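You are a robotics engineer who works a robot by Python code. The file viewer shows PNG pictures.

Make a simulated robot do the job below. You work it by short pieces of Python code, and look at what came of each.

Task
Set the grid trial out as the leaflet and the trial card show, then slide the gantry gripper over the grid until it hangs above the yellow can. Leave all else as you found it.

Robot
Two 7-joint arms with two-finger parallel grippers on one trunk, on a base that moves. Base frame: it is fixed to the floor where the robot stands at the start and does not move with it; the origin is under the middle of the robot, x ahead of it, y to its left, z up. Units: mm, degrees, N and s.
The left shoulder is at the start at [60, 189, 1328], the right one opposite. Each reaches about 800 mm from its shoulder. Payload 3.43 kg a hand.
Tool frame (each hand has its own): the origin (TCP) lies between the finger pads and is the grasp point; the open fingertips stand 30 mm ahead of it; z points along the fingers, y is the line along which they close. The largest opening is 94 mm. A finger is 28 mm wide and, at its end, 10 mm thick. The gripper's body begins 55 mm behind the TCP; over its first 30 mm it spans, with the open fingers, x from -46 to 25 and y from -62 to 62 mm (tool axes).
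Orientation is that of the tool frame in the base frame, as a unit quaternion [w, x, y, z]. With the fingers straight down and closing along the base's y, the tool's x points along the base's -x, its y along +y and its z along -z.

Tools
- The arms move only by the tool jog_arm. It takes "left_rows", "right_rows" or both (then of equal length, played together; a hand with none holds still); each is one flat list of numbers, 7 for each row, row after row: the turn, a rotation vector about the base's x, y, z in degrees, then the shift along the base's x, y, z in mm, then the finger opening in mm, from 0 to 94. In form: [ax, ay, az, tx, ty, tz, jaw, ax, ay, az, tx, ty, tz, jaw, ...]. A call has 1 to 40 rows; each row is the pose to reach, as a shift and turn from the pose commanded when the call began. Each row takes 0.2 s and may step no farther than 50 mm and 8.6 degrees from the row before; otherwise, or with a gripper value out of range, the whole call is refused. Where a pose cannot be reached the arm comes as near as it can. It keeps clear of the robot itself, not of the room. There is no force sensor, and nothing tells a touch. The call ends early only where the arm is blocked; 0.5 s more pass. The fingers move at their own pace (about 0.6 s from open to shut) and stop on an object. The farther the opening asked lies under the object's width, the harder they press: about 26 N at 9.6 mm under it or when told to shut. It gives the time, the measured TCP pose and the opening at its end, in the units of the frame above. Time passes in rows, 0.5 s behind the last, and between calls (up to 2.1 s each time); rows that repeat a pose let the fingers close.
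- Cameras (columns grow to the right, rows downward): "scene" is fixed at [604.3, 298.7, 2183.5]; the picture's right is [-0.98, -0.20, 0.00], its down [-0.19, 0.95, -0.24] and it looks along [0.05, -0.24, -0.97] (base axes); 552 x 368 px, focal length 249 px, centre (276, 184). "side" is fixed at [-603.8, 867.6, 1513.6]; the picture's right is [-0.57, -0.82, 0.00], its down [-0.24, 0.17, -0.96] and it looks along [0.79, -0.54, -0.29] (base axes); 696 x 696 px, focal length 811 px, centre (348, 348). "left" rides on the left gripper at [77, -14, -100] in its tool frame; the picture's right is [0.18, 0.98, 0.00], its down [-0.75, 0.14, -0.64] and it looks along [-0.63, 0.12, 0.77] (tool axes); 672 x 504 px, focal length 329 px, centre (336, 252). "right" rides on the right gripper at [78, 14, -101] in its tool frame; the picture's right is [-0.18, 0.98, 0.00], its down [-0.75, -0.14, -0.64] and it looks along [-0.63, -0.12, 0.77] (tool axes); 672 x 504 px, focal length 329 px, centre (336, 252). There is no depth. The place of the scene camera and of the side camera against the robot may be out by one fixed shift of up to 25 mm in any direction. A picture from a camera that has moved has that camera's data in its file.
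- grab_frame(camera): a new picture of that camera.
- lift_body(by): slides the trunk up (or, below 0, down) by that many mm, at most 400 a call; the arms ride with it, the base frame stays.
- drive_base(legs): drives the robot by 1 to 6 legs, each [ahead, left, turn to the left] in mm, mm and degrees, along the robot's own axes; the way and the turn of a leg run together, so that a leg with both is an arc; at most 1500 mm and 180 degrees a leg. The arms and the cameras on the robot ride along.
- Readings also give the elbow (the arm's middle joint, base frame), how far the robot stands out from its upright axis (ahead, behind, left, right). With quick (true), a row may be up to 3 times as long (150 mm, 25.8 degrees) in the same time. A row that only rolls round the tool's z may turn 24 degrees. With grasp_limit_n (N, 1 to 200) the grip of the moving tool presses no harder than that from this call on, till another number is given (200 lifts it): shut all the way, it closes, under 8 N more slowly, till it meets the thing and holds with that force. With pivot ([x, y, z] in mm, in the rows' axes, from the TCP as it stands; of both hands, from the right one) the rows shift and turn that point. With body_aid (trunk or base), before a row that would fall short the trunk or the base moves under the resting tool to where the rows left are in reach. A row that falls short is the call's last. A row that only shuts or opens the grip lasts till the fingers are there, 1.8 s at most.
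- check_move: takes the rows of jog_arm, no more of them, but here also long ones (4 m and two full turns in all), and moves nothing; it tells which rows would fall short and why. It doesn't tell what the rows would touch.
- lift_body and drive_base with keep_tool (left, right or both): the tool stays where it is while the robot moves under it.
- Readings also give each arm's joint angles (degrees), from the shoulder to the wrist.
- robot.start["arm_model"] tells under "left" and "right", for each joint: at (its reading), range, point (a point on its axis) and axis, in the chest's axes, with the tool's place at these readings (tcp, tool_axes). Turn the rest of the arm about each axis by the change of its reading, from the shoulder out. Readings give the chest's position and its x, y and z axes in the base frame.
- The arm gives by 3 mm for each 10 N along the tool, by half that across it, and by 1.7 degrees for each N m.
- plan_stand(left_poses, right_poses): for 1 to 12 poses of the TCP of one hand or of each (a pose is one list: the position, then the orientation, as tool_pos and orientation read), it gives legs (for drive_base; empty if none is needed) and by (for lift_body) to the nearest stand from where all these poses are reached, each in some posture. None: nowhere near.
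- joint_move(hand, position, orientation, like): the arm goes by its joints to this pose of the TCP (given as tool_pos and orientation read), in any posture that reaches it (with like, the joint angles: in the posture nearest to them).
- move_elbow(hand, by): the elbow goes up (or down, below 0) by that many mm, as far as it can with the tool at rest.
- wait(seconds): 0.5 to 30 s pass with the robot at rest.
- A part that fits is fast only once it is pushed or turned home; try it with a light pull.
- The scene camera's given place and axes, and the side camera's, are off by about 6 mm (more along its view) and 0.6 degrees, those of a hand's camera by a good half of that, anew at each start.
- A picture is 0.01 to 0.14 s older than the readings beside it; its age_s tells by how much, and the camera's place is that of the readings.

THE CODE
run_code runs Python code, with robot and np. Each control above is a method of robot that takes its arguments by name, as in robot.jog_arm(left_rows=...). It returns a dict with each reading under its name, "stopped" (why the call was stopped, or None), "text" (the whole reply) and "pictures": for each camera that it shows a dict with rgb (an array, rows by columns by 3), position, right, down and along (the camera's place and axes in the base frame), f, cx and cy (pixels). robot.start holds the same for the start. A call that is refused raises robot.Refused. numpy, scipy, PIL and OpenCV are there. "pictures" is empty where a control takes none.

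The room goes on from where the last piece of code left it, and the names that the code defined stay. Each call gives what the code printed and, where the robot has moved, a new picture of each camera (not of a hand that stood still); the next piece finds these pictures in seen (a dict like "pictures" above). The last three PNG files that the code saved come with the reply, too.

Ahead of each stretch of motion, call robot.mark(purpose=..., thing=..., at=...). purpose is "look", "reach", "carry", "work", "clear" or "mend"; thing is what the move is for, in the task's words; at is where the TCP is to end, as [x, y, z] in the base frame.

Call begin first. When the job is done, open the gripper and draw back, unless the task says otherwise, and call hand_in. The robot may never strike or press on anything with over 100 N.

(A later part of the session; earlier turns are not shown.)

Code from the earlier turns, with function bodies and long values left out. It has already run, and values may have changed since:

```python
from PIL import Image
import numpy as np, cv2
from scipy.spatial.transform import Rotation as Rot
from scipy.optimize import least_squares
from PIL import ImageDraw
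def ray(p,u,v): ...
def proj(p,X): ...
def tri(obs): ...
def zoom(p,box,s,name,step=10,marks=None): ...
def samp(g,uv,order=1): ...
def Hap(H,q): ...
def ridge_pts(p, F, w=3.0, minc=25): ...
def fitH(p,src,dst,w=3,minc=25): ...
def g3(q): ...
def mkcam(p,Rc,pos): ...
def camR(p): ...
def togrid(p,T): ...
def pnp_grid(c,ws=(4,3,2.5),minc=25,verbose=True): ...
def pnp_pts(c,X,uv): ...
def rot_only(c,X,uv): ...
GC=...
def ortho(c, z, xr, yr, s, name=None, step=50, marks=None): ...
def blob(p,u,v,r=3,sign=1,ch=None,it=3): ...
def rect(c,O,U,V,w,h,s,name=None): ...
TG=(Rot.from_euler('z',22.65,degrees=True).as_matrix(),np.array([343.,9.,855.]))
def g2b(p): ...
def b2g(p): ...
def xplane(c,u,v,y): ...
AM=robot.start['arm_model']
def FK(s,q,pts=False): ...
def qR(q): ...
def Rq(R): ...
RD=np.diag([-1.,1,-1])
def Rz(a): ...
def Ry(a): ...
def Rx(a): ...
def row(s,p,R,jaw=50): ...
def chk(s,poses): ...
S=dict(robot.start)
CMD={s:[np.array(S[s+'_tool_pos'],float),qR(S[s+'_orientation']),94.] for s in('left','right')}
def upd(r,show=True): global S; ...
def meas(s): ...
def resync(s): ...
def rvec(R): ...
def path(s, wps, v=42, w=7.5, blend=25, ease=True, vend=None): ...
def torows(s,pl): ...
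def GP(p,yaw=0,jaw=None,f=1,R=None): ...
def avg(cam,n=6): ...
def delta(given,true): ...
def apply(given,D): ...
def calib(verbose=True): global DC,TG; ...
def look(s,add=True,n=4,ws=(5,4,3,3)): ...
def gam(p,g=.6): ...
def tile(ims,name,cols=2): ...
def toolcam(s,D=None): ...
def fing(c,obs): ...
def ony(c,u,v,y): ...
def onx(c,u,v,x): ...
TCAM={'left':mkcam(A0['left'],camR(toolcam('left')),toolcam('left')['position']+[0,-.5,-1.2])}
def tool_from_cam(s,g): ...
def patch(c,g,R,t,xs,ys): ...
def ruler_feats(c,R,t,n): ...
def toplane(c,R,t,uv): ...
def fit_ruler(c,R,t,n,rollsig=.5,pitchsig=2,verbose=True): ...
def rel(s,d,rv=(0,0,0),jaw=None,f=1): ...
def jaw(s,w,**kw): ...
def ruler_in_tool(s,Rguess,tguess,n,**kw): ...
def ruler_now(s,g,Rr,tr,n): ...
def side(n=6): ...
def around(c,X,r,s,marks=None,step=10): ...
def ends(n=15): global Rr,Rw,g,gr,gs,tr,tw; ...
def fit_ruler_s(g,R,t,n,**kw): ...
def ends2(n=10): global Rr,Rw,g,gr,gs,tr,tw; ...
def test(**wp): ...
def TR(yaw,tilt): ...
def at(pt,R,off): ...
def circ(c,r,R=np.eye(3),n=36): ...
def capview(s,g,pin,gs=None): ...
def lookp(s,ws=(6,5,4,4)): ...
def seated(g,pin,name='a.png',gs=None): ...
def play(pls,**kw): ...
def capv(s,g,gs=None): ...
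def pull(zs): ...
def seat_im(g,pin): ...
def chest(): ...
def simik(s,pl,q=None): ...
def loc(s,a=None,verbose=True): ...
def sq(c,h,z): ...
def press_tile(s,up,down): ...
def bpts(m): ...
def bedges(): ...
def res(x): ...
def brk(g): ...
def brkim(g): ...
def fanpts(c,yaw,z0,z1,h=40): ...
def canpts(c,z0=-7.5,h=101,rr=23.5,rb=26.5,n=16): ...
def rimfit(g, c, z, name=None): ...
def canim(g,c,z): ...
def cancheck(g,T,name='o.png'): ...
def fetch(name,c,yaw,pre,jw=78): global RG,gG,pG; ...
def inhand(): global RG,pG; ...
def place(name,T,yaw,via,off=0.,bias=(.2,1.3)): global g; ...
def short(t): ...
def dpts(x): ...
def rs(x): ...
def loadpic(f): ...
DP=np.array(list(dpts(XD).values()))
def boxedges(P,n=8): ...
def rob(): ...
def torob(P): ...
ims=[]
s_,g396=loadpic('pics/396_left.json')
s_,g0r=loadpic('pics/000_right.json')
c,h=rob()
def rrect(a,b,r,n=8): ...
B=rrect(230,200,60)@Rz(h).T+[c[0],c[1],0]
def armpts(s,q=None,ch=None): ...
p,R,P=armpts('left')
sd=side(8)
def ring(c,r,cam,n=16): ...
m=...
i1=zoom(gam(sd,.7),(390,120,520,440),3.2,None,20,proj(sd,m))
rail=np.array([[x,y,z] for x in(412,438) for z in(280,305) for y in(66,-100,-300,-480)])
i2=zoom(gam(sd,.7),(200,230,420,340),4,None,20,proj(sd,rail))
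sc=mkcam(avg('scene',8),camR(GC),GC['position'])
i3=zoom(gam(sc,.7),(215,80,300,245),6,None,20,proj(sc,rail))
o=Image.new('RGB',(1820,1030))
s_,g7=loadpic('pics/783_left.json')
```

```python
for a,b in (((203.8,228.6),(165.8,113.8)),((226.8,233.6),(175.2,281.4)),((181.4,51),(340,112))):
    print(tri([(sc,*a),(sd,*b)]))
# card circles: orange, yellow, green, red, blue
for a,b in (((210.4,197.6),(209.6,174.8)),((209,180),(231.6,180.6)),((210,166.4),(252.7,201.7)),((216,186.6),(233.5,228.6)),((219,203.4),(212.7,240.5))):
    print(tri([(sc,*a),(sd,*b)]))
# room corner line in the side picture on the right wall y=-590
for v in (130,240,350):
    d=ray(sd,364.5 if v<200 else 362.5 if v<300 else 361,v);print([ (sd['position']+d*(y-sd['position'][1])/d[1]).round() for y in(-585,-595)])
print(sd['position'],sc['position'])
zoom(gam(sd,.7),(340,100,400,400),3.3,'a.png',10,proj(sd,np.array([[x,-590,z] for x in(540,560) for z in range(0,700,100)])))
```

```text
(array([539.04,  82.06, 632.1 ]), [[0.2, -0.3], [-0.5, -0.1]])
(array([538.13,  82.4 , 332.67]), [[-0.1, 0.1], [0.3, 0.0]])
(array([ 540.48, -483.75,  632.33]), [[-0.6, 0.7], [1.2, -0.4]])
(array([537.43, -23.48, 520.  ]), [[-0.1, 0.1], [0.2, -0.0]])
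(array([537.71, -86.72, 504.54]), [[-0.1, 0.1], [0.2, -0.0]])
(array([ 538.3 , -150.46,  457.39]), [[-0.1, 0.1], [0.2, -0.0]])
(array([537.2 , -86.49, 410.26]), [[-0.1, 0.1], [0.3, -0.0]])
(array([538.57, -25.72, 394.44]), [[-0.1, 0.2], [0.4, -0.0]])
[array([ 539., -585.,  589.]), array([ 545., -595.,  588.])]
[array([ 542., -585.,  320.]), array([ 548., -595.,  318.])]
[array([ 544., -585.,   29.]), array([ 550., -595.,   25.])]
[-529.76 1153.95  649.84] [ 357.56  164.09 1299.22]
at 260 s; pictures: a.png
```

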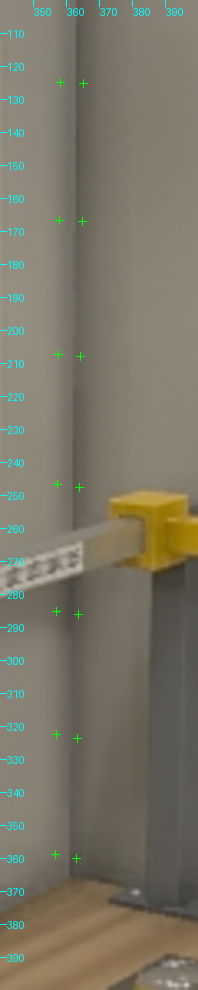

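```python
def chest_at(cx,cy,h,dz=0):
    c0,h0=rob();pc,Rch=chest();pg=b2g(pc)
    loc_=Rz(-h0)@(pg-c0)
    return g2b(np.array([cx,cy,c0[2]+dz])+Rz(h)@loc_),Rz(h-h0)@Rch
def ik2(s,pl,q,ch):
    pc,Rch=ch;out=[];rg=np.array(AM[s]['range']);q=np.array(q,float)
    for p,R,_ in pl:
        pt,Rt=Rch.T@(p-pc),Rch.T@R;q0=q.copy()
        def res(x):
            a,b=FK(s,x);return np.r_[a-pt,rvec(b@Rt.T)*4,(x-q0)*.03]
        so=least_squares(res,np.clip(q,rg[:,0]+.01,rg[:,1]-.01),bounds=(rg[:,0],rg[:,1]));q=so.x;out.append(np.r_[q,np.linalg.norm(so.fun[:6])])
    return np.array(out)
def boxd(P,lo,hi): return np.linalg.norm(np.maximum(np.maximum(np.array(lo)-P,P-np.array(hi)),0),axis=-1)
def gridpts(xr,yr,zr,n=4): return np.array([[x,y,z] for x in np.linspace(*xr,n) for y in np.linspace(*yr,n+3) for z in np.linspace(*zr,n)])
def spheres(s,q,ch,w):
    p,R,P=armpts(s,q,ch);o=[];
    for t in np.linspace(0,1,10): o.append([*(P[5]+t*(P[4]-P[5])),29+8*t])
    for t in np.linspace(0,1,4): o.append([*(P[4]+t*(P[3]-P[4])),42+8*t])
    for t in np.linspace(0,1,5): o.append([*(P[3]+t*(P[2]-P[3])),50])
    o.append([*P[5],41])
    for z in(-170,-140,-125): o.append([*(p+R@[0,0,z]),38])
    cm=p+R@(TCAM[s]['position']+[8,0,-10]);o.append([*cm,26])
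    for X in np.r_[gridpts((-25,25),(-46,46),(-100,-55)),gridpts((-46,-25),(-25,25),(-100,-55),2)]: o.append([*(p+R@X),0])
    for sg in(-1,1):
        for z,t in((30,10.5),(8,15),(-25,15),(-55,15)):
            for x in(-14,14):
                for y in(w/2,w/2+t): o.append([*(p+R@[x,sg*y,z]),0])
    return np.array(o)
CANS={'orange':(229,-52),'yellow':(204,-153.5),'green':(127,-253),'red':(52,-154),'blue':(26,-49)}
def clear(s,q,ch,w=50):
    o=spheres(s,q,ch,w);P,r=o[:,:3],o[:,3]
    d={'rail':(boxd(P,(412,-520,278),(438,81,305))-r).min(),'post':(boxd(P,(410,66,-8),(440,96,305))-r).min(),'wall':(540-P[:,0]-r).min(),'floor':(P[:,2]-r).min(),
       'gantry':min((boxd(P,(-72,-511,280),(450,-491,303))-r).min(),(boxd(P,(-15,-541,127),(15,-461,362))-r).min())}
    d['cans']=min((np.hypot(np.maximum(np.linalg.norm(P[:,:2]-c,axis=1)-27,0),np.maximum(P[:,2]-102,0))-r).min() for c in CANS.values())
    return d
def simshow(s,pl,q,ch,step=2):
    Q=ik2(s,pl,q,ch)
    for k in sorted(set(list(range(0,len(Q),step))+[len(Q)-1])):
        print(k,b2g(pl[k][0]).round(),Q[k].round(),{a:int(b) for a,b in clear(s,Q[k,:7],ch,pl[k][2]).items()})
    return Q
def pathfrom(s,st,wps,**k):
    old=CMD[s];CMD[s]=[st[0],st[1],st[2]]
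    try: return path(s,wps,**k)
    finally: CMD[s]=old
ch1=chest_at(-243,-20,-60)
q0=simik('left',path('left',[GP((26,-49,165),40,72)]))[-1,:7];print(q0)
p_,R_,_=armpts('left',q0,ch1);st=GP(p_,R=R_,jaw=72);print(p_,rvec(R_@RD.T))
for nm,RP,Rm in(('cam up',TR(96.4,62),TR(60,40)),('cam down',TR(-83.6,-62),TR(-50,-40))):
    print(nm)
    wp=[GP((130,-200,185),R=Rm,jaw=60),GP((300,-200,150),R=RP,jaw=50),GP((400,-170,100),R=RP,jaw=50),GP((482,-150,85),R=RP,jaw=50),GP((493.5,-244,72),R=RP,jaw=50)]
    Q=simshow('left',pathfrom('left',st,wp),q0,ch1)
```

```text
[-21.35  -0.12  54.48 120.82  -0.42   4.79  74.36]
[ -19.91 -177.99  165.01] [-0.   -0.   -7.35]
cam up
0 [ -16. -179.  166.] [-19.  -5.  60. 118.   9.   7.  64.   0.] {'rail': 377, 'post': 436, 'wall': 505, 'floor': 134, 'gantry': 230, 'cans': 41}
2 [  10. -182.  169.] [ -6. -18.  75. 107.  30.  17.  42.   0.] {'rail': 340, 'post': 403, 'wall': 462, 'floor': 134, 'gantry': 227, 'cans': 34}
4 [  39. -187.  173.] [  8. -18.  77. 103.  44.  24.  29.   0.] {'rail': 292, 'post': 354, 'wall': 414, 'floor': 135, 'gantry': 224, 'cans': 33}
6 [  68. -191.  177.] [ 19. -16.  80.  97.  51.  32.  25.   0.] {'rail': 249, 'post': 307, 'wall': 371, 'floor': 139, 'gantry': 224, 'cans': 37}
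8 [  97. -195.  181.] [ 28. -12.  80.  92.  57.  39.  26.   0.] {'rail': 212, 'post': 265, 'wall': 335, 'floor': 144, 'gantry': 234, 'cans': 42}
10 [ 128. -199.  183.] [35. -7. 80. 86. 62. 45. 28.  0.] {'rail': 180, 'post': 227, 'wall': 305, 'floor': 150, 'gantry': 252, 'cans': 51}
12 [ 182. -200.  174.] [43.  1. 82. 77. 71. 50. 25.  0.] {'rail': 144, 'post': 180, 'wall': 272, 'floor': 142, 'gantry': 271, 'cans': 49}
14 [ 241. -200.  162.] [49. 12. 82. 66. 82. 55. 23.  0.] {'rail': 115, 'post': 142, 'wall': 243, 'floor': 132, 'gantry': 282, 'cans': 43}
16 [ 303. -197.  147.] [51. 19. 86. 51. 90. 55. 27. 13.] {'rail': 77, 'post': 117, 'wall': 196, 'floor': 118, 'gantry': 289, 'cans': 54}
18 [ 373. -178.  114.] [55. 48. 50. 61. 90. 55. 24. 20.] {'rail': 15, 'post': 58, 'wall': 125, 'floor': 85, 'gantry': 321, 'cans': 78}
20 [ 449. -159.   91.] [ 57.  86. -12.  80.  85.  55.  29.  25.] {'rail': -2, 'post': 19, 'wall': 51, 'floor': 61, 'gantry': 348, 'cans': 132}
22 [ 488. -199.   78.] [ 53.  95. -12.  61.  83.  55.  41.  22.] {'rail': -12, 'post': 57, 'wall': 13, 'floor': 49, 'gantry': 320, 'cans': 173}
24 [ 493. -244.   72.] [ 49. 101. -12.  50.  82.  55.  48.  14.] {'rail': -1, 'post': 91, 'wall': 7, 'floor': 44, 'gantry': 284, 'cans': 170}
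cam down
0 [ -14. -179.  166.] [-21.  -6.  61. 117. -11.   7.  83.   0.] {'rail': 379, 'post': 439, 'wall': 506, 'floor': 134, 'gantry': 229, 'cans': 39}
2 [  21. -184.  170.] [-18. -18.  72. 113. -61.   9. 120.   0.] {'rail': 352, 'post': 415, 'wall': 477, 'floor': 136, 'gantry': 225, 'cans': 34}
4 [  59. -190.  176.] [ -13.  -18.   73.  117. -129.   15.  172.    0.] {'rail': 319, 'post': 383, 'wall': 438, 'floor': 139, 'gantry': 224, 'cans': 37}
6 [  98. -195.  181.] [  -6.  -18.   75.  116. -148.   24.  172.   12.] {'rail': 287, 'post': 360, 'wall': 393, 'floor': 149, 'gantry': 225, 'cans': 54}
8 [ 143. -200.  182.] [   2.  -18.   82.  111. -164.   36.  172.   28.] {'rail': 251, 'post': 343, 'wall': 355, 'floor': 147, 'gantry': 231, 'cans': 45}
10 [ 205. -200.  170.] [   7.  -18.   93.   93. -164.   35.  160.   87.] {'rail': 211, 'post': 323, 'wall': 308, 'floor': 132, 'gantry': 239, 'cans': 31}
12 [ 268. -200.  156.] [  14.  -14.   95.   77. -164.   21.  146.  147.] {'rail': 160, 'post': 298, 'wall': 251, 'floor': 130, 'gantry': 226, 'cans': 69}
14 [ 336. -189.  132.] [ 54.  29.  95.  22. -97. -61.  39.   0.] {'rail': 67, 'post': 79, 'wall': 161, 'floor': 78, 'gantry': 304, 'cans': 23}
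16 [ 410. -168.  100.] [  58.   56.   70.   13. -103.  -64.   46.    0.] {'rail': 39, 'post': 16, 'wall': 88, 'floor': 46, 'gantry': 339, 'cans': 99}
18 [ 477. -166.   84.] [  59.   82.   38.    9. -108.  -67.   57.    0.] {'rail': 14, 'post': 13, 'wall': 20, 'floor': 30, 'gantry': 349, 'cans': 163}
20 [ 492. -232.   74.] [  51.   97.   18.    9. -107.  -63.   63.    0.] {'rail': 21, 'post': 74, 'wall': 6, 'floor': 20, 'gantry': 304, 'cans': 139}
21 [ 493. -244.   72.] [  50.  101.   13.   10. -107.  -62.   65.    0.] {'rail': 23, 'post': 84, 'wall': 4, 'floor': 18, 'gantry': 297, 'cans': 133}
at 260 s; pictures: none, as the robot has not moved
```

```python
def RT(az,tilt,roll=0):   # tool pointing toward azimuth az, tilt from vertical, camera underneath; roll about tool z
    return Rz(az)@Ry(-tilt)@Rz(roll)@RD
RP=RT(-83.6,60)
ch0=chest();q0=np.array(S['left_joint angles'])
wpA=[GP((26,-49,150),40,72),GP((75,-82,185),R=RT(-34,14,45),jaw=66),GP((160,-139,205),R=RT(-34,38,0),jaw=58),GP((310,-195,190),R=RP,jaw=50)]
plA=path('left',wpA)
Q=simshow('left',plA,q0,ch0)
print(test(left=wpA))
print(robot.check_move(left_rows=torows('left',plA))['text'])
c0,h0=rob()
pr=c0+Rz(h0)@[262,-150,0];pr[2]=110
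wpR=[GP(pr,80,28)];print(pr,test(right=wpR),S['right_joint angles'])
# after the base move
for (cx,cy,h) in((-245,-40,-58),):
    ch1=chest_at(cx,cy,h);print('shoulder',armpts('left',Q[-1,:7],ch1)[2][1])
    q1=Q[-1,:7]
    for t in np.linspace(.1,1,10): q1=ik2('left',[plA[-1]],q1,chest_at(c0[0]+t*(cx-c0[0]),c0[1]+t*(cy-c0[1]),h0+t*(h-h0)))[-1,:7]
    print(q1.round())
    wp=[GP((400,-195,115),R=RP,jaw=50),GP((455,-180,92),R=RP,jaw=50),GP((484,-160,82),R=RP,jaw=50),GP((493.5,-244,72),R=RP,jaw=50),GP((490,-244,92),R=RP,jaw=18),GP((338,-270,95),R=RT(-90,60),jaw=18),GP((338,-270,80),R=RT(-90,60),jaw=18)]
    Q1=simshow('left',pathfrom('left',plA[-1],wp),q1,ch1,1)
```

```text
0 [ 25. -50.  89.] [-22.  14.  64. 109.   0.  -6.  74.   0.] {'rail': 345, 'post': 349, 'wall': 455, 'floor': 59, 'gantry': 315, 'cans': 11}
2 [ 31. -52. 149.] [-22.   9.  49. 123.   8.  -3.  64.   0.] {'rail': 332, 'post': 346, 'wall': 458, 'floor': 118, 'gantry': 317, 'cans': 16}
4 [ 53. -67. 169.] [-22.   9.  42. 127.   9.  -7.  50.   0.] {'rail': 317, 'post': 339, 'wall': 442, 'floor': 133, 'gantry': 324, 'cans': 31}
6 [ 75. -82. 184.] [-22.   7.  41. 127.   4. -10.  42.   0.] {'rail': 300, 'post': 324, 'wall': 427, 'floor': 145, 'gantry': 333, 'cans': 43}
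8 [100. -99. 191.] [-23.   9.  40. 127.   9. -17.  25.   0.] {'rail': 285, 'post': 311, 'wall': 412, 'floor': 151, 'gantry': 322, 'cans': 64}
10 [ 125. -115.  197.] [-23.  10.  40. 125.   8. -24.  13.   0.] {'rail': 263, 'post': 291, 'wall': 379, 'floor': 159, 'gantry': 315, 'cans': 75}
12 [ 150. -132.  202.] [-22.  11.  42. 122.   3. -30.   4.   0.] {'rail': 237, 'post': 279, 'wall': 346, 'floor': 168, 'gantry': 309, 'cans': 72}
14 [ 184. -148.  203.] [-15.  17.  41. 116. -18. -36.   5.   0.] {'rail': 200, 'post': 266, 'wall': 307, 'floor': 169, 'gantry': 307, 'cans': 67}
16 [ 225. -163.  198.] [ -7.  27.  35. 108. -45. -41.  12.   0.] {'rail': 162, 'post': 233, 'wall': 266, 'floor': 166, 'gantry': 294, 'cans': 67}
18 [ 267. -179.  194.] [ -1.  39.  28.  97. -69. -46.  21.   0.] {'rail': 115, 'post': 176, 'wall': 227, 'floor': 162, 'gantry': 283, 'cans': 60}
20 [ 304. -193.  191.] [  1.  52.  20.  83. -87. -54.  30.   0.] {'rail': 74, 'post': 114, 'wall': 194, 'floor': 144, 'gantry': 276, 'cans': 43}
21 [ 310. -195.  190.] [  2.  54.  19.  80. -90. -56.  31.   0.] {'rail': 66, 'post': 105, 'wall': 188, 'floor': 141, 'gantry': 275, 'cans': 43}
every row is in reach
every row is in reach
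[ -18.53 -309.79  110.  ] every row is in reach [10.3, 4.3, 72.4, 103.1, -53.6, -0.1, -49.2]
shoulder [-54.83  12.47 413.61]
[ 53.  41.  30.  99. -84. -59.  12.]
0 [ 319. -195.  183.] [ 53.  43.  30.  97. -85. -58.  13.   0.] {'rail': 60, 'post': 98, 'wall': 179, 'floor': 134, 'gantry': 277, 'cans': 40}
1 [ 343. -195.  162.] [ 53.  49.  27.  90. -87. -58.  16.   0.] {'rail': 48, 'post': 79, 'wall': 154, 'floor': 113, 'gantry': 285, 'cans': 42}
2 [ 374. -195.  137.] [ 54.  58.  24.  81. -90. -58.  20.   0.] {'rail': 28, 'post': 60, 'wall': 124, 'floor': 88, 'gantry': 297, 'cans': 62}
3 [ 407. -192.  114.] [ 54.  67.  19.  72. -94. -59.  26.   0.] {'rail': 16, 'post': 43, 'wall': 91, 'floor': 66, 'gantry': 311, 'cans': 93}
4 [ 441. -182.   98.] [ 56.  76.  13.  61. -99. -60.  34.   0.] {'rail': -1, 'post': 31, 'wall': 56, 'floor': 49, 'gantry': 328, 'cans': 129}
5 [ 471. -174.   86.] [  57.   86.    7.   50. -104.  -62.   43.    0.] {'rail': -9, 'post': 23, 'wall': 26, 'floor': 37, 'gantry': 342, 'cans': 159}
6 [ 486. -191.   79.] [  55.   93.    3.   42. -105.  -62.   49.    0.] {'rail': -7, 'post': 43, 'wall': 11, 'floor': 30, 'gantry': 332, 'cans': 173}
7 [ 490. -225.   78.] [  51.   96.    0.   38. -105.  -61.   53.    0.] {'rail': -3, 'post': 73, 'wall': 8, 'floor': 29, 'gantry': 308, 'cans': 173}
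8 [ 479. -244.   87.] [  49.   90.    4.   44. -102.  -59.   49.    0.] {'rail': -10, 'post': 90, 'wall': 19, 'floor': 38, 'gantry': 289, 'cans': 172}
9 [ 445. -252.   93.] [ 48.  81.  10.  55. -96. -57.  39.   0.] {'rail': -2, 'post': 99, 'wall': 52, 'floor': 44, 'gantry': 279, 'cans': 144}
10 [ 405. -259.   94.] [ 46.  74.  16.  64. -92. -57.  30.   0.] {'rail': 17, 'post': 106, 'wall': 90, 'floor': 45, 'gantry': 274, 'cans': 113}
11 [ 367. -265.   93.] [ 44.  68.  21.  71. -87. -57.  23.   0.] {'rail': 41, 'post': 119, 'wall': 127, 'floor': 44, 'gantry': 270, 'cans': 84}
12 [ 343. -269.   86.] [ 43.  67.  24.  74. -85. -57.  18.   0.] {'rail': 59, 'post': 130, 'wall': 151, 'floor': 38, 'gantry': 272, 'cans': 68}
13 [ 338. -270.   80.] [ 43.  67.  24.  74. -84. -57.  17.   0.] {'rail': 62, 'post': 133, 'wall': 155, 'floor': 31, 'gantry': 276, 'cans': 63}
at 260 s; pictures: scene, side
```

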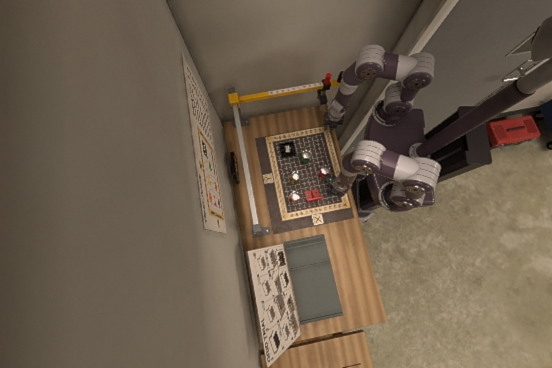

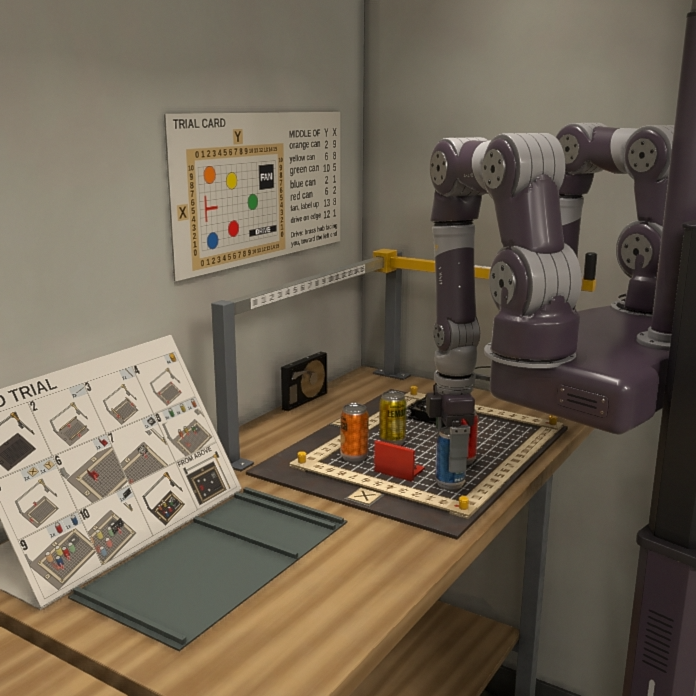

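```python
def scan(i,zT,dz,stand,roll=0,verbose=False):
    RP=RT(-83.6,i,roll)
    wpA=[GP((26,-49,150),40,72),GP((75,-82,185),R=RT(-34,14,45),jaw=66),GP((160,-139,215),R=RT(-34,40,roll*.2),jaw=58),GP((240,-170,215),R=RT(-60,56,roll*.6),jaw=58),GP((320,-195,205),R=RP,jaw=50)]
    plA=path('left',wpA);q1=ik2('left',plA,q0,ch0)[-1,:7];cx,cy,h=stand
    for t in np.linspace(.2,1,5): q1=ik2('left',[plA[-1]],q1,chest_at(c0[0]+t*(cx-c0[0]),c0[1]+t*(cy-c0[1]),h0+t*(h-h0)))[-1,:7]
    ch1=chest_at(cx,cy,h,dz);st=(plA[-1][0]+[0,0,dz],plA[-1][1],50)
    wp=[GP((400,-205,zT+15),R=RP,jaw=50),GP((455,-190,zT),R=RP,jaw=50),GP((484,-162,zT),R=RP,jaw=50),GP((493.5,-244,zT),R=RP,jaw=50),GP((488,-244,zT+6),R=RP,jaw=18),GP((410,-258,zT+10),R=RT(-86,i,roll),jaw=18),GP((370,-266,zT+22),R=RT(-90,i,roll),jaw=18),GP((338,-270,zT+20),R=RT(-90,i,roll),jaw=18),GP((338,-270,zT+7),R=RT(-90,i,roll),jaw=18)]
    pl=pathfrom('left',st,wp,v=25,blend=15)
    if verbose: return simshow('left',pl,q1,ch1,2)
    Q=ik2('left',pl,q1,ch1);C=[clear('left',Q[k,:7],ch1,pl[k][2]) for k in range(len(Q))]
    print(i,zT,dz,stand,roll,{a:int(min(c[a] for c in C)) for a in C[0]},'err',Q[:,7].max().round(1),'j7',Q[:,6].min().round(),Q[:,6].max().round(),'j4',Q[:,3].min().round(),'j6',Q[:,5].min().round())
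for i,zT in((70,84),(74,86)):
    for dz in(0,-60,-110):
        scan(i,zT,dz,(-245,-40,-58))
scan(70,84,-110,(-250,-40,-48));scan(82,84,0,(-243,-40,-62),180);scan(82,84,0,(-243,-40,-62),-180)
```

```text
70 84 0 (-245, -40, -58) 0 {'rail': 11, 'post': 6, 'wall': 7, 'floor': 10, 'gantry': 256, 'cans': 36} err 0.0 j7 12.0 53.0 j4 29.0 j6 -72.0
70 84 -60 (-245, -40, -58) 0 {'rail': 7, 'post': 7, 'wall': 7, 'floor': 10, 'gantry': 256, 'cans': 17} err 0.0 j7 12.0 47.0 j4 44.0 j6 -71.0
70 84 -110 (-245, -40, -58) 0 {'rail': 8, 'post': 7, 'wall': 7, 'floor': 10, 'gantry': 256, 'cans': 19} err 0.0 j7 13.0 47.0 j4 52.0 j6 -72.0
74 86 0 (-245, -40, -58) 0 {'rail': 19, 'post': 2, 'wall': 7, 'floor': 3, 'gantry': 254, 'cans': 29} err 0.0 j7 10.0 55.0 j4 23.0 j6 -75.0
74 86 -60 (-245, -40, -58) 0 {'rail': 14, 'post': 3, 'wall': 8, 'floor': 3, 'gantry': 254, 'cans': 18} err 0.0 j7 11.0 46.0 j4 42.0 j6 -75.0
74 86 -110 (-245, -40, -58) 0 {'rail': 15, 'post': 2, 'wall': 7, 'floor': 3, 'gantry': 254, 'cans': 20} err 0.0 j7 12.0 46.0 j4 50.0 j6 -75.0
70 84 -110 (-250, -40, -48) 0 {'rail': 19, 'post': 7, 'wall': 7, 'floor': 10, 'gantry': 256, 'cans': 19} err 0.0 j7 17.0 55.0 j4 43.0 j6 -70.0
82 84 0 (-243, -40, -62) 180 {'rail': 48, 'post': 35, 'wall': 58, 'floor': 47, 'gantry': 256, 'cans': 5} err 107.8 j7 172.0 172.0 j4 85.0 j6 -83.0
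82 84 0 (-243, -40, -62) -180 {'rail': 24, 'post': -3, 'wall': 10, 'floor': 46, 'gantry': 253, 'cans': 43} err 4.9 j7 -170.0 -127.0 j4 20.0 j6 -83.0
at 260 s; pictures: none, as the robot has not moved
```

```python
def spheres(s,q,ch,w):
    p,R,P=armpts(s,q,ch);o=[];
    for t in np.linspace(0,1,12): o.append([*(P[5]+t*(P[4]-P[5])),30 if t<.6 else 36])
    for t in np.linspace(0,1,4): o.append([*(P[4]+t*(P[3]-P[4])),42+8*t])
    for t in np.linspace(0,1,5): o.append([*(P[3]+t*(P[2]-P[3])),50])
    ax=np.cross(P[4]-P[5],R[:,2]);ax/=np.linalg.norm(ax)+1e-9
    for e in(-14,0,14): o.append([*(P[5]+e*ax),32])
    for z in(-170,-140,-125): o.append([*(p+R@[0,0,z]),38])
    cm=p+R@(TCAM[s]['position']+[8,0,-10]);o.append([*cm,22])
    for X in np.r_[gridpts((-25,25),(-46,46),(-100,-55)),gridpts((-46,-25),(-25,25),(-100,-55),2)]: o.append([*(p+R@X),0])
    for sg in(-1,1):
        for z,t in((30,10.5),(8,15),(-25,15),(-55,15)):
            for x in(-14,14):
                for y in(w/2,w/2+t): o.append([*(p+R@[x,sg*y,z]),0])
    return np.array(o)
I_=74
wpA=[GP((26,-49,150),40,72),GP((75,-82,188),R=RT(-34,14,45),jaw=66),GP((165,-142,218),R=RT(-34,40,0),jaw=58),GP((335,-195,205),R=RT(-68,I_),jaw=50)]
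plA=path('left',wpA);Q=simshow('left',plA,q0,ch0,3);q1=Q[-1,:7]
print(robot.check_move(left_rows=torows('left',plA))['text'])
cx,cy,h=-245,-40,-58
for t in np.linspace(.2,1,5):
    chx=chest_at(c0[0]+t*(cx-c0[0]),c0[1]+t*(cy-c0[1]),h0+t*(h-h0));q1=ik2('left',[plA[-1]],q1,chx)[-1,:7];print(q1.round())
ch1=chest_at(cx,cy,h)
wp=[GP((400,-188,120),R=RT(-68,I_),jaw=50),GP((445,-178,90),R=RT(-68,I_),jaw=50),GP((488,-170,86),R=RT(-68,I_),jaw=50),GP((491,-205,86),R=RT(-78,I_),jaw=50),GP((493.5,-244,86),R=RT(-83.6,I_),jaw=50),
    GP((488,-244,91),R=RT(-83.6,I_),jaw=18),GP((420,-258,93),R=RT(-86,I_),jaw=18),GP((385,-266,106),R=RT(-90,I_),jaw=18),GP((338,-270,106),R=RT(-90,I_),jaw=18),GP((338,-270,93.5),R=RT(-90,I_),jaw=18)]
Q1=simshow('left',pathfrom('left',plA[-1],wp,v=25,blend=15),q1,ch1,1)
```

```text
0 [ 25. -50.  88.] [-22.  14.  64. 108.   0.  -7.  74.   0.] {'rail': 346, 'post': 349, 'wall': 455, 'floor': 58, 'gantry': 319, 'cans': 11}
3 [ 40. -58. 160.] [-22.  10.  44. 127.  10.  -4.  56.   0.] {'rail': 326, 'post': 343, 'wall': 451, 'floor': 127, 'gantry': 323, 'cans': 25}
6 [ 73. -80. 185.] [-22.   7.  41. 128.   4.  -9.  43.   0.] {'rail': 302, 'post': 326, 'wall': 428, 'floor': 146, 'gantry': 334, 'cans': 44}
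9 [ 110. -105.  200.] [-24.   9.  39. 127.  10. -19.  20.   0.] {'rail': 276, 'post': 303, 'wall': 401, 'floor': 160, 'gantry': 319, 'cans': 74}
12 [ 147. -130.  212.] [-23.  10.  40. 124.   5. -29.   6.   0.] {'rail': 237, 'post': 280, 'wall': 350, 'floor': 176, 'gantry': 310, 'cans': 82}
15 [ 205. -155.  215.] [-13.  18.  41. 115. -20. -42.   5.   0.] {'rail': 174, 'post': 254, 'wall': 285, 'floor': 183, 'gantry': 295, 'cans': 81}
18 [ 282. -179.  209.] [ -2.  36.  36.  96. -49. -55.  12.   0.] {'rail': 106, 'post': 194, 'wall': 208, 'floor': 156, 'gantry': 273, 'cans': 55}
21 [ 335. -195.  205.] [  2.  52.  29.  79. -64. -64.  19.   0.] {'rail': 61, 'post': 123, 'wall': 159, 'floor': 126, 'gantry': 261, 'cans': 28}
every row is in reach
[ 11.  48.  32.  84. -62. -66.  15.]
[ 20.  45.  35.  88. -61. -68.  11.]
[ 31.  43.  37.  91. -61. -70.   8.]
[ 42.  41.  39.  94. -62. -71.   5.]
[ 53.  40.  40.  96. -65. -72.   4.]
0 [ 342. -194.  196.] [ 54.  42.  40.  94. -65. -72.   4.   0.] {'rail': 61, 'post': 115, 'wall': 152, 'floor': 117, 'gantry': 265, 'cans': 22}
1 [ 356. -193.  177.] [ 54.  47.  38.  89. -66. -72.   5.   0.] {'rail': 63, 'post': 102, 'wall': 138, 'floor': 98, 'gantry': 272, 'cans': 20}
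2 [ 371. -191.  158.] [ 55.  52.  37.  84. -67. -71.   7.   0.] {'rail': 68, 'post': 89, 'wall': 124, 'floor': 79, 'gantry': 281, 'cans': 30}
3 [ 385. -190.  139.] [ 55.  58.  35.  79. -68. -70.   8.   0.] {'rail': 75, 'post': 77, 'wall': 109, 'floor': 60, 'gantry': 291, 'cans': 43}
4 [ 400. -188.  121.] [ 55.  63.  32.  74. -69. -70.  11.   0.] {'rail': 71, 'post': 64, 'wall': 94, 'floor': 42, 'gantry': 301, 'cans': 58}
5 [ 420. -184.  107.] [ 56.  68.  29.  68. -71. -69.  14.   0.] {'rail': 59, 'post': 48, 'wall': 75, 'floor': 27, 'gantry': 312, 'cans': 72}
6 [ 440. -179.   94.] [ 57.  74.  26.  62. -73. -68.  18.   0.] {'rail': 48, 'post': 34, 'wall': 55, 'floor': 15, 'gantry': 323, 'cans': 84}
7 [ 462. -175.   88.] [ 57.  79.  22.  56. -75. -67.  23.   0.] {'rail': 38, 'post': 23, 'wall': 33, 'floor': 9, 'gantry': 330, 'cans': 103}
8 [ 483. -173.   86.] [ 58.  84.  17.  50. -79. -66.  29.   0.] {'rail': 28, 'post': 21, 'wall': 11, 'floor': 7, 'gantry': 333, 'cans': 125}
9 [ 490. -191.   86.] [ 56.  91.  11.  43. -85. -67.  36.   0.] {'rail': 22, 'post': 35, 'wall': 7, 'floor': 7, 'gantry': 320, 'cans': 145}
10 [ 492. -216.   86.] [ 54.  99.   4.  35. -91. -69.  45.   0.] {'rail': 23, 'post': 52, 'wall': 6, 'floor': 7, 'gantry': 303, 'cans': 142}
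11 [ 492. -238.   87.] [ 52. 107.  -3.  27. -94. -70.  52.   0.] {'rail': 29, 'post': 67, 'wall': 7, 'floor': 7, 'gantry': 286, 'cans': 133}
12 [ 476. -246.   91.] [ 51.  99.   3.  35. -92. -70.  45.   0.] {'rail': 20, 'post': 75, 'wall': 22, 'floor': 12, 'gantry': 279, 'cans': 142}
13 [ 453. -251.   92.] [ 50.  91.   9.  44. -89. -70.  37.   0.] {'rail': 20, 'post': 83, 'wall': 45, 'floor': 13, 'gantry': 274, 'cans': 140}
14 [ 429. -256.   93.] [ 49.  86.  14.  51. -87. -70.  31.   0.] {'rail': 25, 'post': 92, 'wall': 68, 'floor': 13, 'gantry': 270, 'cans': 120}
15 [ 406. -261.   98.] [ 48.  81.  17.  56. -86. -70.  27.   0.] {'rail': 31, 'post': 98, 'wall': 89, 'floor': 19, 'gantry': 264, 'cans': 105}
16 [ 384. -266.  105.] [ 47.  77.  20.  61. -86. -71.  24.   0.] {'rail': 38, 'post': 104, 'wall': 110, 'floor': 25, 'gantry': 256, 'cans': 94}
17 [ 360. -268.  106.] [ 47.  73.  23.  66. -84. -71.  19.   0.] {'rail': 51, 'post': 111, 'wall': 133, 'floor': 27, 'gantry': 254, 'cans': 76}
18 [ 341. -270.  102.] [ 46.  71.  25.  69. -82. -72.  15.   0.] {'rail': 63, 'post': 118, 'wall': 153, 'floor': 23, 'gantry': 255, 'cans': 58}
19 [ 338. -270.   94.] [ 46.  73.  26.  68. -82. -72.  14.   0.] {'rail': 66, 'post': 119, 'wall': 156, 'floor': 14, 'gantry': 261, 'cans': 51}
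at 260 s; pictures: scene, side
```

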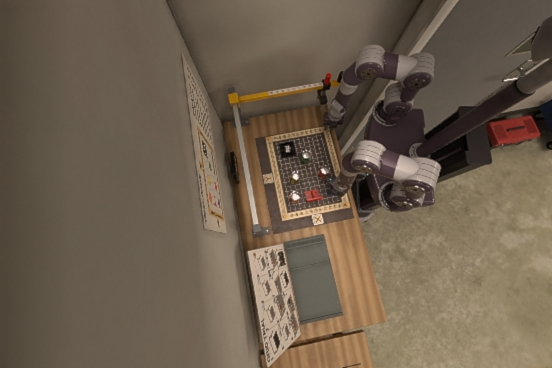

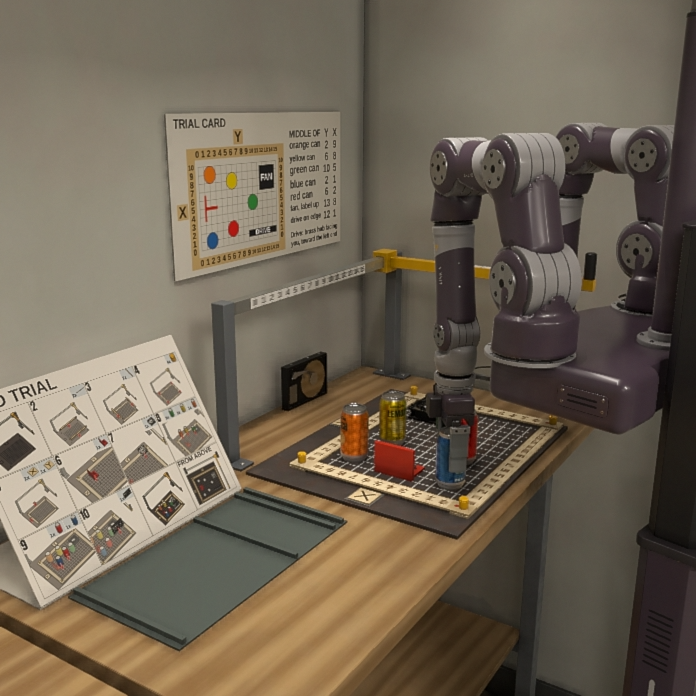

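```python
wpA=[GP((26,-49,152),40,72),GP((75,-82,188),R=RT(-34,14,45),jaw=66),GP((165,-142,218),R=RT(-34,40,0),jaw=58),GP((342,-195,210),R=RT(-68,I_),jaw=50)]
plA=path('left',wpA);plR=path('right',[GP(pr,80,28,.4)])
robot.mark(purpose="reach",thing="drive",at=g2b((493.5,-244,86)).tolist())
play({'left':plA,'right':plR})
gA=look('left',add=False,n=8);sdA=side(8)
print(clear('left',np.array(S['left_joint angles']),chest()))
zoom(gam(gA,.7),(0,0,672,504),1.6,'a.png',50,proj(gA,DP))
```

```text
STOPPED stopped in row 22 (left hand): the arm was blocked; the commanded pose is now the measured one
clock: 266.2
left_tool_pos: [715.4, -79.9, 1072.3]
left_orientation: [0.568, 0.009, 0.822, -0.047]
left_width: 49.7
left_joint angles: [-23.3, -3.4, 96.1, 45.9, -164.9, 28.9, 173.5]
left_elbow: [321.0, -13.7, 1322.0]
right_tool_pos: [440.6, -279.6, 965.0]
right_orientation: [-0.001, 0.782, -0.623, 0.0]
right_width: 27.8
right_joint angles: [-11.0, 10.1, 39.4, 130.3, -41.7, 0.0, -39.8]
right_elbow: [403.6, -290.9, 1442.0]
left joints allow a turn about the tool's z of: [340.0, 0.0]
right joints allow a turn about the tool's z of: [70.0, -250.0]
trunk travel left (down, up): [-780.0, 210.0]
robot x, y, heading: [157.0, -178.6, 10.2]
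stands out: [610.0, 265.0, 275.0, 266.0]
chest position: [156.3, -179.8, 1207.2]
chest axes: [[0.984, 0.1784, -0.0011], [-0.1784, 0.984, 0.0003], [0.0012, -0.0001, 1.0]]
stopped in row 22 (left hand): the arm was blocked; the commanded pose is now the measured one
left t 266.2 grid [ 311.62 -231.88  215.77] err [-13.68 -45.78   5.77] [-1.63  5.88 41.05] w 49.7 q [-23.3, -3.4, 96.1, 45.9, -164.9, 28.9, 173.5]
right t 266.2 grid [ -19.16 -309.22  108.49] err [-0.8   0.27 -1.51] [ 0.09 -0.07  0.07] w 27.8 q [-11.0, 10.1, 39.4, 130.3, -41.7, 0.0, -39.8]
Traceback (most recent call last):
  File "code143", line 4, in <module>
    play({'left':plA,'right':plR})
    ~~~~^^^^^^^^^^^^^^^^^^^^^^^^^^
  File "code53", line 6, in play
    if r['stopped']: raise RuntimeError('stopped')
                     ^^^^^^^^^^^^^^^^^^^^^^^^^^^^^
RuntimeError: stopped
at 266 s; pictures: scene, right, left, side
```

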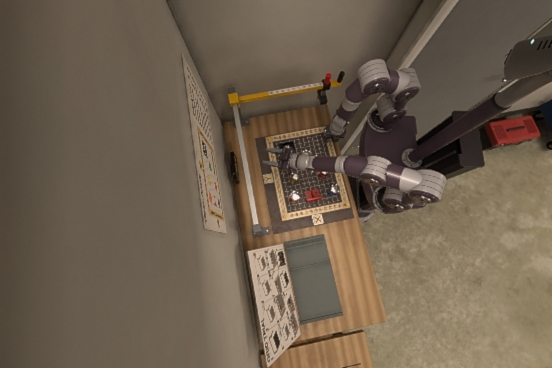

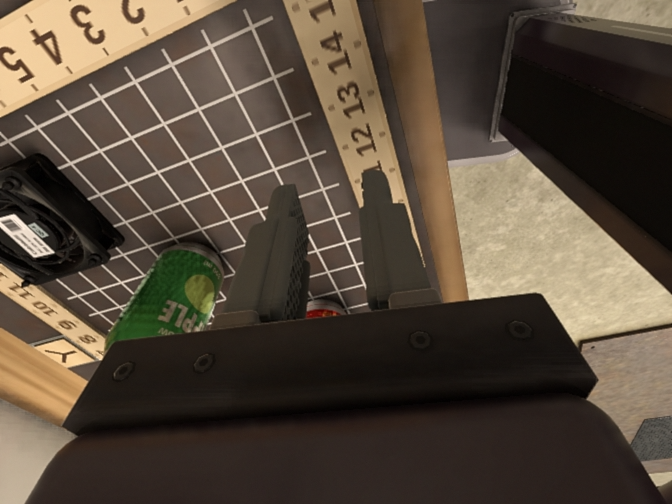

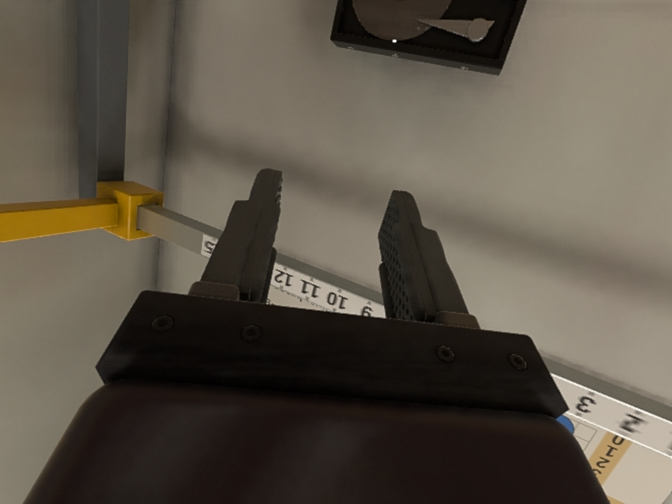

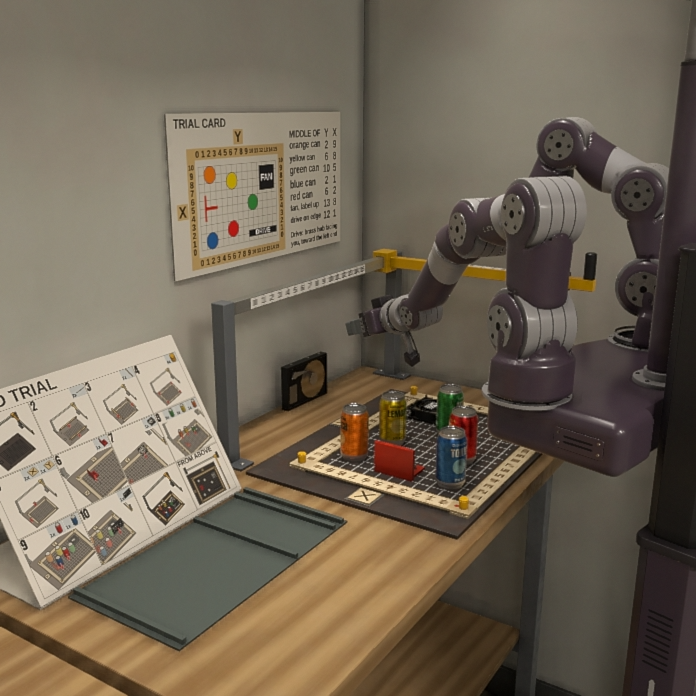

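```python
resync('left');resync('right')
sd=side(8)
m=np.concatenate([circ([*c,101.3],22.2,n=8) for c in CANS.values()])
zoom(gam(sd,.8),(330,370,500,500),6,'a.png',20,proj(sd,m))
ch0=chest();q0=np.array(S['left_joint angles'])
tgt=GP((342,-195,215),R=RT(-68,I_))
def iklike(s,pose,like,ch):
    q=np.array(like,float)
    for _ in range(4): q=ik2(s,[pose[:3]],q,ch)[-1,:7]
    return q
for like in([2,30,60,60,-64,-64,19],[2,20,80,45,-64,-64,19]):
    qt=iklike('left',tgt,like,ch0);print('qt',qt.round())
    for t in np.linspace(0,1,9):
        q=q0+t*(qt-q0);p,R,P=armpts('left',q,ch0);print(p.round(),R[:,2].round(2),{a:int(b) for a,b in clear('left',q,ch0).items()})
```

```text
qt [  2.  28.  54.  63. -71. -59.  34.]
[ 312. -232.  216.] [ 0.83 -0.44 -0.35] {'rail': 82, 'post': 261, 'wall': 182, 'floor': 148, 'gantry': 221, 'cans': 47}
[ 319. -198.  176.] [ 0.77 -0.33 -0.54] {'rail': 108, 'post': 233, 'wall': 176, 'floor': 138, 'gantry': 268, 'cans': 36}
[ 312. -175.  143.] [ 0.65 -0.28 -0.7 ] {'rail': 114, 'post': 216, 'wall': 182, 'floor': 108, 'gantry': 293, 'cans': 36}
[ 300. -167.  121.] [ 0.5  -0.31 -0.81] {'rail': 127, 'post': 209, 'wall': 195, 'floor': 87, 'gantry': 308, 'cans': 44}
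[ 288. -171.  113.] [ 0.37 -0.4  -0.84] {'rail': 127, 'post': 206, 'wall': 207, 'floor': 78, 'gantry': 313, 'cans': 34}
[ 284. -183.  120.] [ 0.27 -0.55 -0.79] {'rail': 122, 'post': 193, 'wall': 212, 'floor': 82, 'gantry': 308, 'cans': 38}
[ 292. -195.  141.] [ 0.24 -0.7  -0.68] {'rail': 109, 'post': 166, 'wall': 204, 'floor': 103, 'gantry': 287, 'cans': 32}
[ 312. -202.  174.] [ 0.27 -0.82 -0.5 ] {'rail': 87, 'post': 141, 'wall': 182, 'floor': 132, 'gantry': 265, 'cans': 30}
[ 342. -195.  215.] [ 0.36 -0.89 -0.28] {'rail': 50, 'post': 118, 'wall': 152, 'floor': 136, 'gantry': 259, 'cans': 39}
qt [  2.  23.  70.  48. -75. -57.  40.]
[ 312. -232.  216.] [ 0.83 -0.44 -0.35] {'rail': 82, 'post': 261, 'wall': 182, 'floor': 148, 'gantry': 221, 'cans': 47}
[ 320. -198.  178.] [ 0.78 -0.34 -0.53] {'rail': 107, 'post': 233, 'wall': 175, 'floor': 138, 'gantry': 267, 'cans': 36}
[ 316. -177.  147.] [ 0.67 -0.29 -0.68] {'rail': 111, 'post': 215, 'wall': 179, 'floor': 113, 'gantry': 292, 'cans': 34}
[ 306. -168.  125.] [ 0.54 -0.32 -0.78] {'rail': 122, 'post': 207, 'wall': 189, 'floor': 91, 'gantry': 307, 'cans': 41}
[ 296. -171.  116.] [ 0.41 -0.41 -0.81] {'rail': 124, 'post': 203, 'wall': 199, 'floor': 82, 'gantry': 312, 'cans': 40}
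[ 293. -181.  122.] [ 0.32 -0.54 -0.78] {'rail': 118, 'post': 193, 'wall': 202, 'floor': 85, 'gantry': 309, 'cans': 35}
[ 300. -193.  141.] [ 0.28 -0.69 -0.67] {'rail': 106, 'post': 168, 'wall': 195, 'floor': 105, 'gantry': 288, 'cans': 30}
[ 317. -200.  174.] [ 0.3  -0.82 -0.5 ] {'rail': 85, 'post': 143, 'wall': 177, 'floor': 131, 'gantry': 267, 'cans': 29}
[ 342. -195.  215.] [ 0.36 -0.89 -0.28] {'rail': 50, 'post': 119, 'wall': 152, 'floor': 136, 'gantry': 259, 'cans': 39}
at 266 s; pictures: a.png
```

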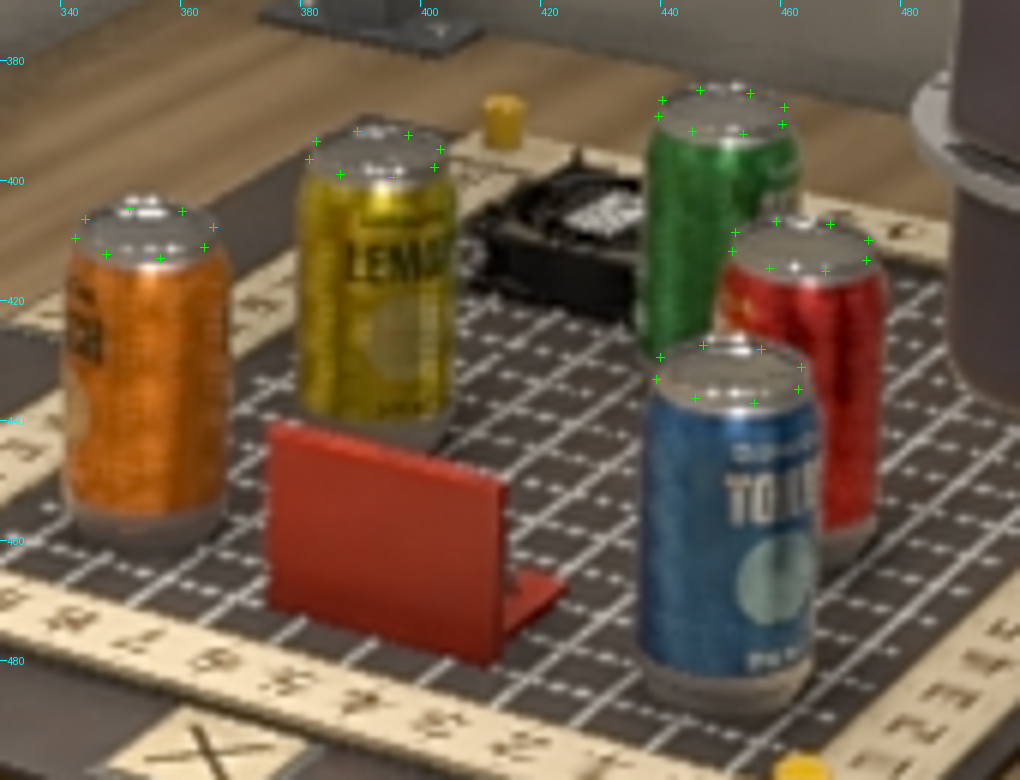

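```python
for qt in([-5,8,75,48,-70,-35,30],[-3,10,72,50,-72,-45,32],[-3,5,72,52,-75,-40,32],[0,15,68,52,-80,-50,35]):
    qt=np.array(qt,float);print('qt',qt);o=[]
    for t in np.linspace(0,1,9):
        q=q0+t*(qt-q0);p,R,P=armpts('left',q,ch0);c_=clear('left',q,ch0);o.append((p,c_))
    print(' end',p.round(),R[:,2].round(2),R[:,0].round(2),'wrist',P[5].round(),'min z',min(x[0][2] for x in o).round(),{a:int(min(x[1][a] for x in o)) for a in c_})
```

```text
qt [ -5.   8.  75.  48. -70. -35.  30.]
 end [ 361. -210.  262.] [ 0.55 -0.74 -0.39] [ 0.06  0.5  -0.86] wrist [248. -58. 342.] min z 167.0 {'rail': 7, 'post': 168, 'wall': 132, 'floor': 130, 'gantry': 221, 'cans': 45}
qt [ -3.  10.  72.  50. -72. -45.  32.]
 end [ 351. -215.  276.] [ 0.47 -0.83 -0.31] [ 0.09  0.4  -0.91] wrist [256. -46. 340.] min z 160.0 {'rail': 17, 'post': 155, 'wall': 142, 'floor': 125, 'gantry': 221, 'cans': 44}
qt [ -3.   5.  72.  52. -75. -40.  32.]
 end [ 354. -205.  295.] [ 0.51 -0.79 -0.35] [ 0.13  0.47 -0.87] wrist [250. -44. 368.] min z 177.0 {'rail': 10, 'post': 161, 'wall': 138, 'floor': 141, 'gantry': 221, 'cans': 47}
qt [  0.  15.  68.  52. -80. -50.  35.]
 end [ 342. -201.  248.] [ 0.37 -0.86 -0.36] [ 0.07  0.41 -0.91] wrist [265. -26. 322.] min z 146.0 {'rail': 33, 'post': 132, 'wall': 153, 'floor': 110, 'gantry': 221, 'cans': 42}
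at 266 s; pictures: none, as the robot has not moved
```

```python
for qt in([-3,14,72,52,-72,-25,30],[-3,12,72,54,-72,-28,30],[-2,16,72,52,-72,-30,30],[-2,18,70,52,-75,-30,32],[-3,12,70,60,-72,-30,30]):
    qt=np.array(qt,float);print('qt',qt);o=[]
    for t in np.linspace(0,1,13):
        q=q0+t*(qt-q0);p,R,P=armpts('left',q,ch0);c_=clear('left',q,ch0);o.append((p,c_))
    print(' end',p.round(),R[:,2].round(2),R[:,0].round(2),'wrist',P[5].round(),'min z',min(x[0][2] for x in o).round(),{a:int(min(x[1][a] for x in o)) for a in c_})
print(robot.joint_move.__doc__)
```

```text
qt [ -3.  14.  72.  52. -72. -25.  30.]
 end [ 365. -162.  183.] [ 0.57 -0.58 -0.59] [-0.12  0.65 -0.75] wrist [248. -43. 303.] min z 143.0 {'rail': 48, 'post': 147, 'wall': 127, 'floor': 104, 'gantry': 221, 'cans': 40}
qt [ -3.  12.  72.  54. -72. -28.  30.]
 end [ 357. -169.  196.] [ 0.55 -0.62 -0.56] [-0.09  0.62 -0.78] wrist [243. -42. 310.] min z 146.0 {'rail': 49, 'post': 153, 'wall': 136, 'floor': 107, 'gantry': 221, 'cans': 41}
qt [ -2.  16.  72.  52. -72. -30.  30.]
 end [ 357. -165.  174.] [ 0.53 -0.63 -0.56] [-0.12  0.61 -0.79] wrist [248. -36. 289.] min z 131.0 {'rail': 60, 'post': 148, 'wall': 135, 'floor': 93, 'gantry': 221, 'cans': 36}
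qt [ -2.  18.  70.  52. -75. -30.  32.]
 end [ 358. -167.  169.] [ 0.51 -0.63 -0.58] [-0.11  0.62 -0.78] wrist [253. -38. 288.] min z 130.0 {'rail': 61, 'post': 146, 'wall': 134, 'floor': 92, 'gantry': 221, 'cans': 35}
qt [ -3.  12.  70.  60. -72. -30.  30.]
 end [ 335. -169.  181.] [ 0.5  -0.63 -0.59] [-0.13  0.62 -0.78] wrist [231. -39. 302.] min z 135.0 {'rail': 71, 'post': 161, 'wall': 158, 'floor': 97, 'gantry': 221, 'cans': 39}
None
at 266 s; pictures: none, as the robot has not moved
```

```python
qt=np.array([-3,14,72,52,-72,-25,30.]);pc,Rch=chest();a,b=FK('left',qt);pT=pc+Rch@a;RT_=Rot.from_matrix(Rch@b)
x,y,z,w=RT_.as_quat()
robot.mark(purpose="mend",thing="drive",at=pT.tolist())
r=robot.joint_move(hand='left',position=pT.tolist(),orientation=[w,x,y,z],like=qt.tolist());upd(r);print(r['text'])
CMD['left'][0],CMD['left'][1]=pT,RT_.as_matrix()
print(b2g(meas('left')[0]),b2g(meas('right')[0]))
```

```text
clock: 268.8
left_tool_pos: [738.4, 6.0, 1040.1]
left_orientation: [0.455, 0.334, 0.826, -0.004]
left_width: 49.7
left_joint angles: [-2.9, 15.5, 72.0, 51.4, -70.0, -25.3, 28.0]
left_elbow: [380.7, 39.0, 1342.5]
right_tool_pos: [440.6, -279.2, 965.2]
right_orientation: [-0.002, 0.782, -0.623, 0.0]
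right_width: 27.8
right_joint angles: [-11.1, 8.2, 45.2, 126.4, -41.7, 0.0, -39.8]
right_elbow: [408.0, -288.6, 1441.4]
trunk travel left (down, up): [-780.0, 210.0]
robot x, y, heading: [157.0, -178.6, 10.2]
stands out: [655.0, 265.0, 263.0, 266.0]
chest position: [156.0, -179.5, 1215.8]
chest axes: [[0.984, 0.1784, -0.0014], [-0.1784, 0.984, -0.0001], [0.0014, 0.0003, 1.0]]
[ 366.17 -161.65  183.57] [ -19.01 -308.86  108.69]
at 269 s; pictures: scene, left, side
```

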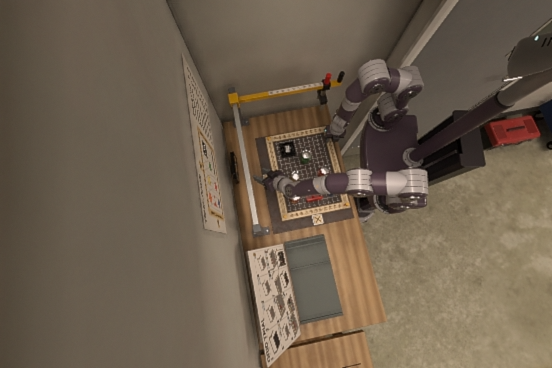

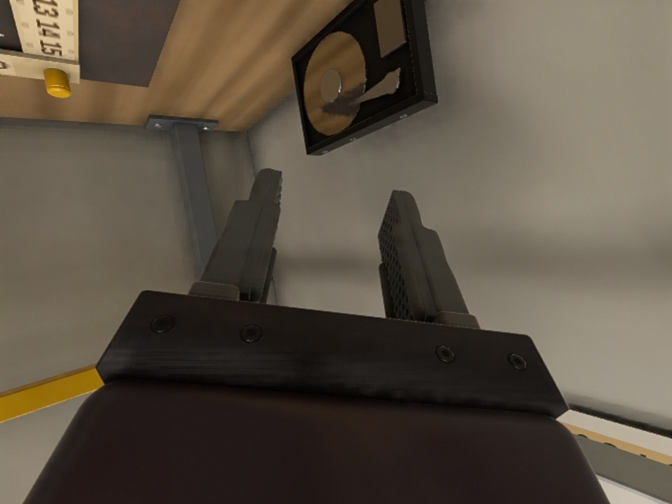

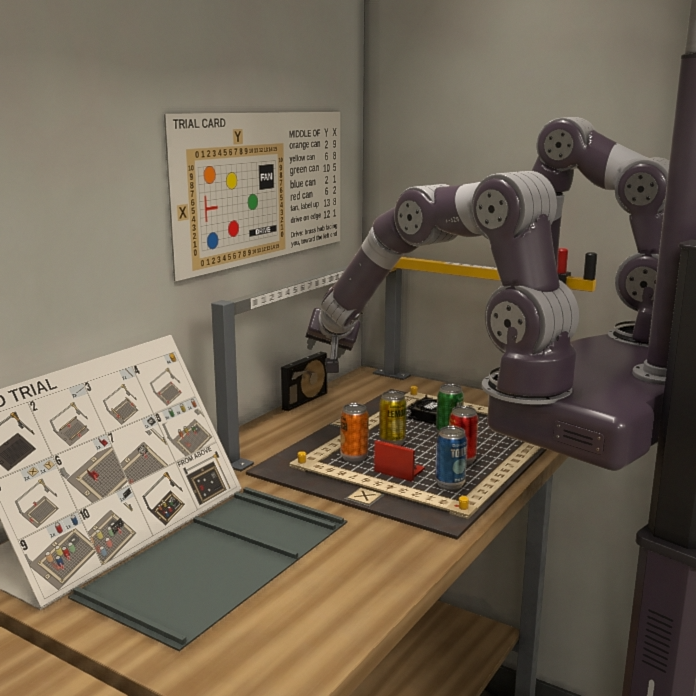

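```python
gA=look('left',add=False,n=12);sdA=side(10);scA=mkcam(avg('scene',10),camR(GC),GC['position'])
pA_read=meas('left')
wl=np.array([[540,-590,z] for z in range(0,300,30)]+[[531,y,-7.5] for y in range(-560,-200,40)])
i1=zoom(gam(gA,.6),(230,0,450,170),7,'a.png',10,proj(gA,np.r_[DP,wl]))
i2=zoom(gam(gA,.7),(0,0,260,150),6,'b.png',10,proj(gA,np.r_[circ([291.7,-410.2,25],8,n=8),[[310.3,y,4] for y in(-330.2,-355.6,-381)],[[367,-440,0]]]))
```

```text
at 269 s; pictures: a.png, b.png
```

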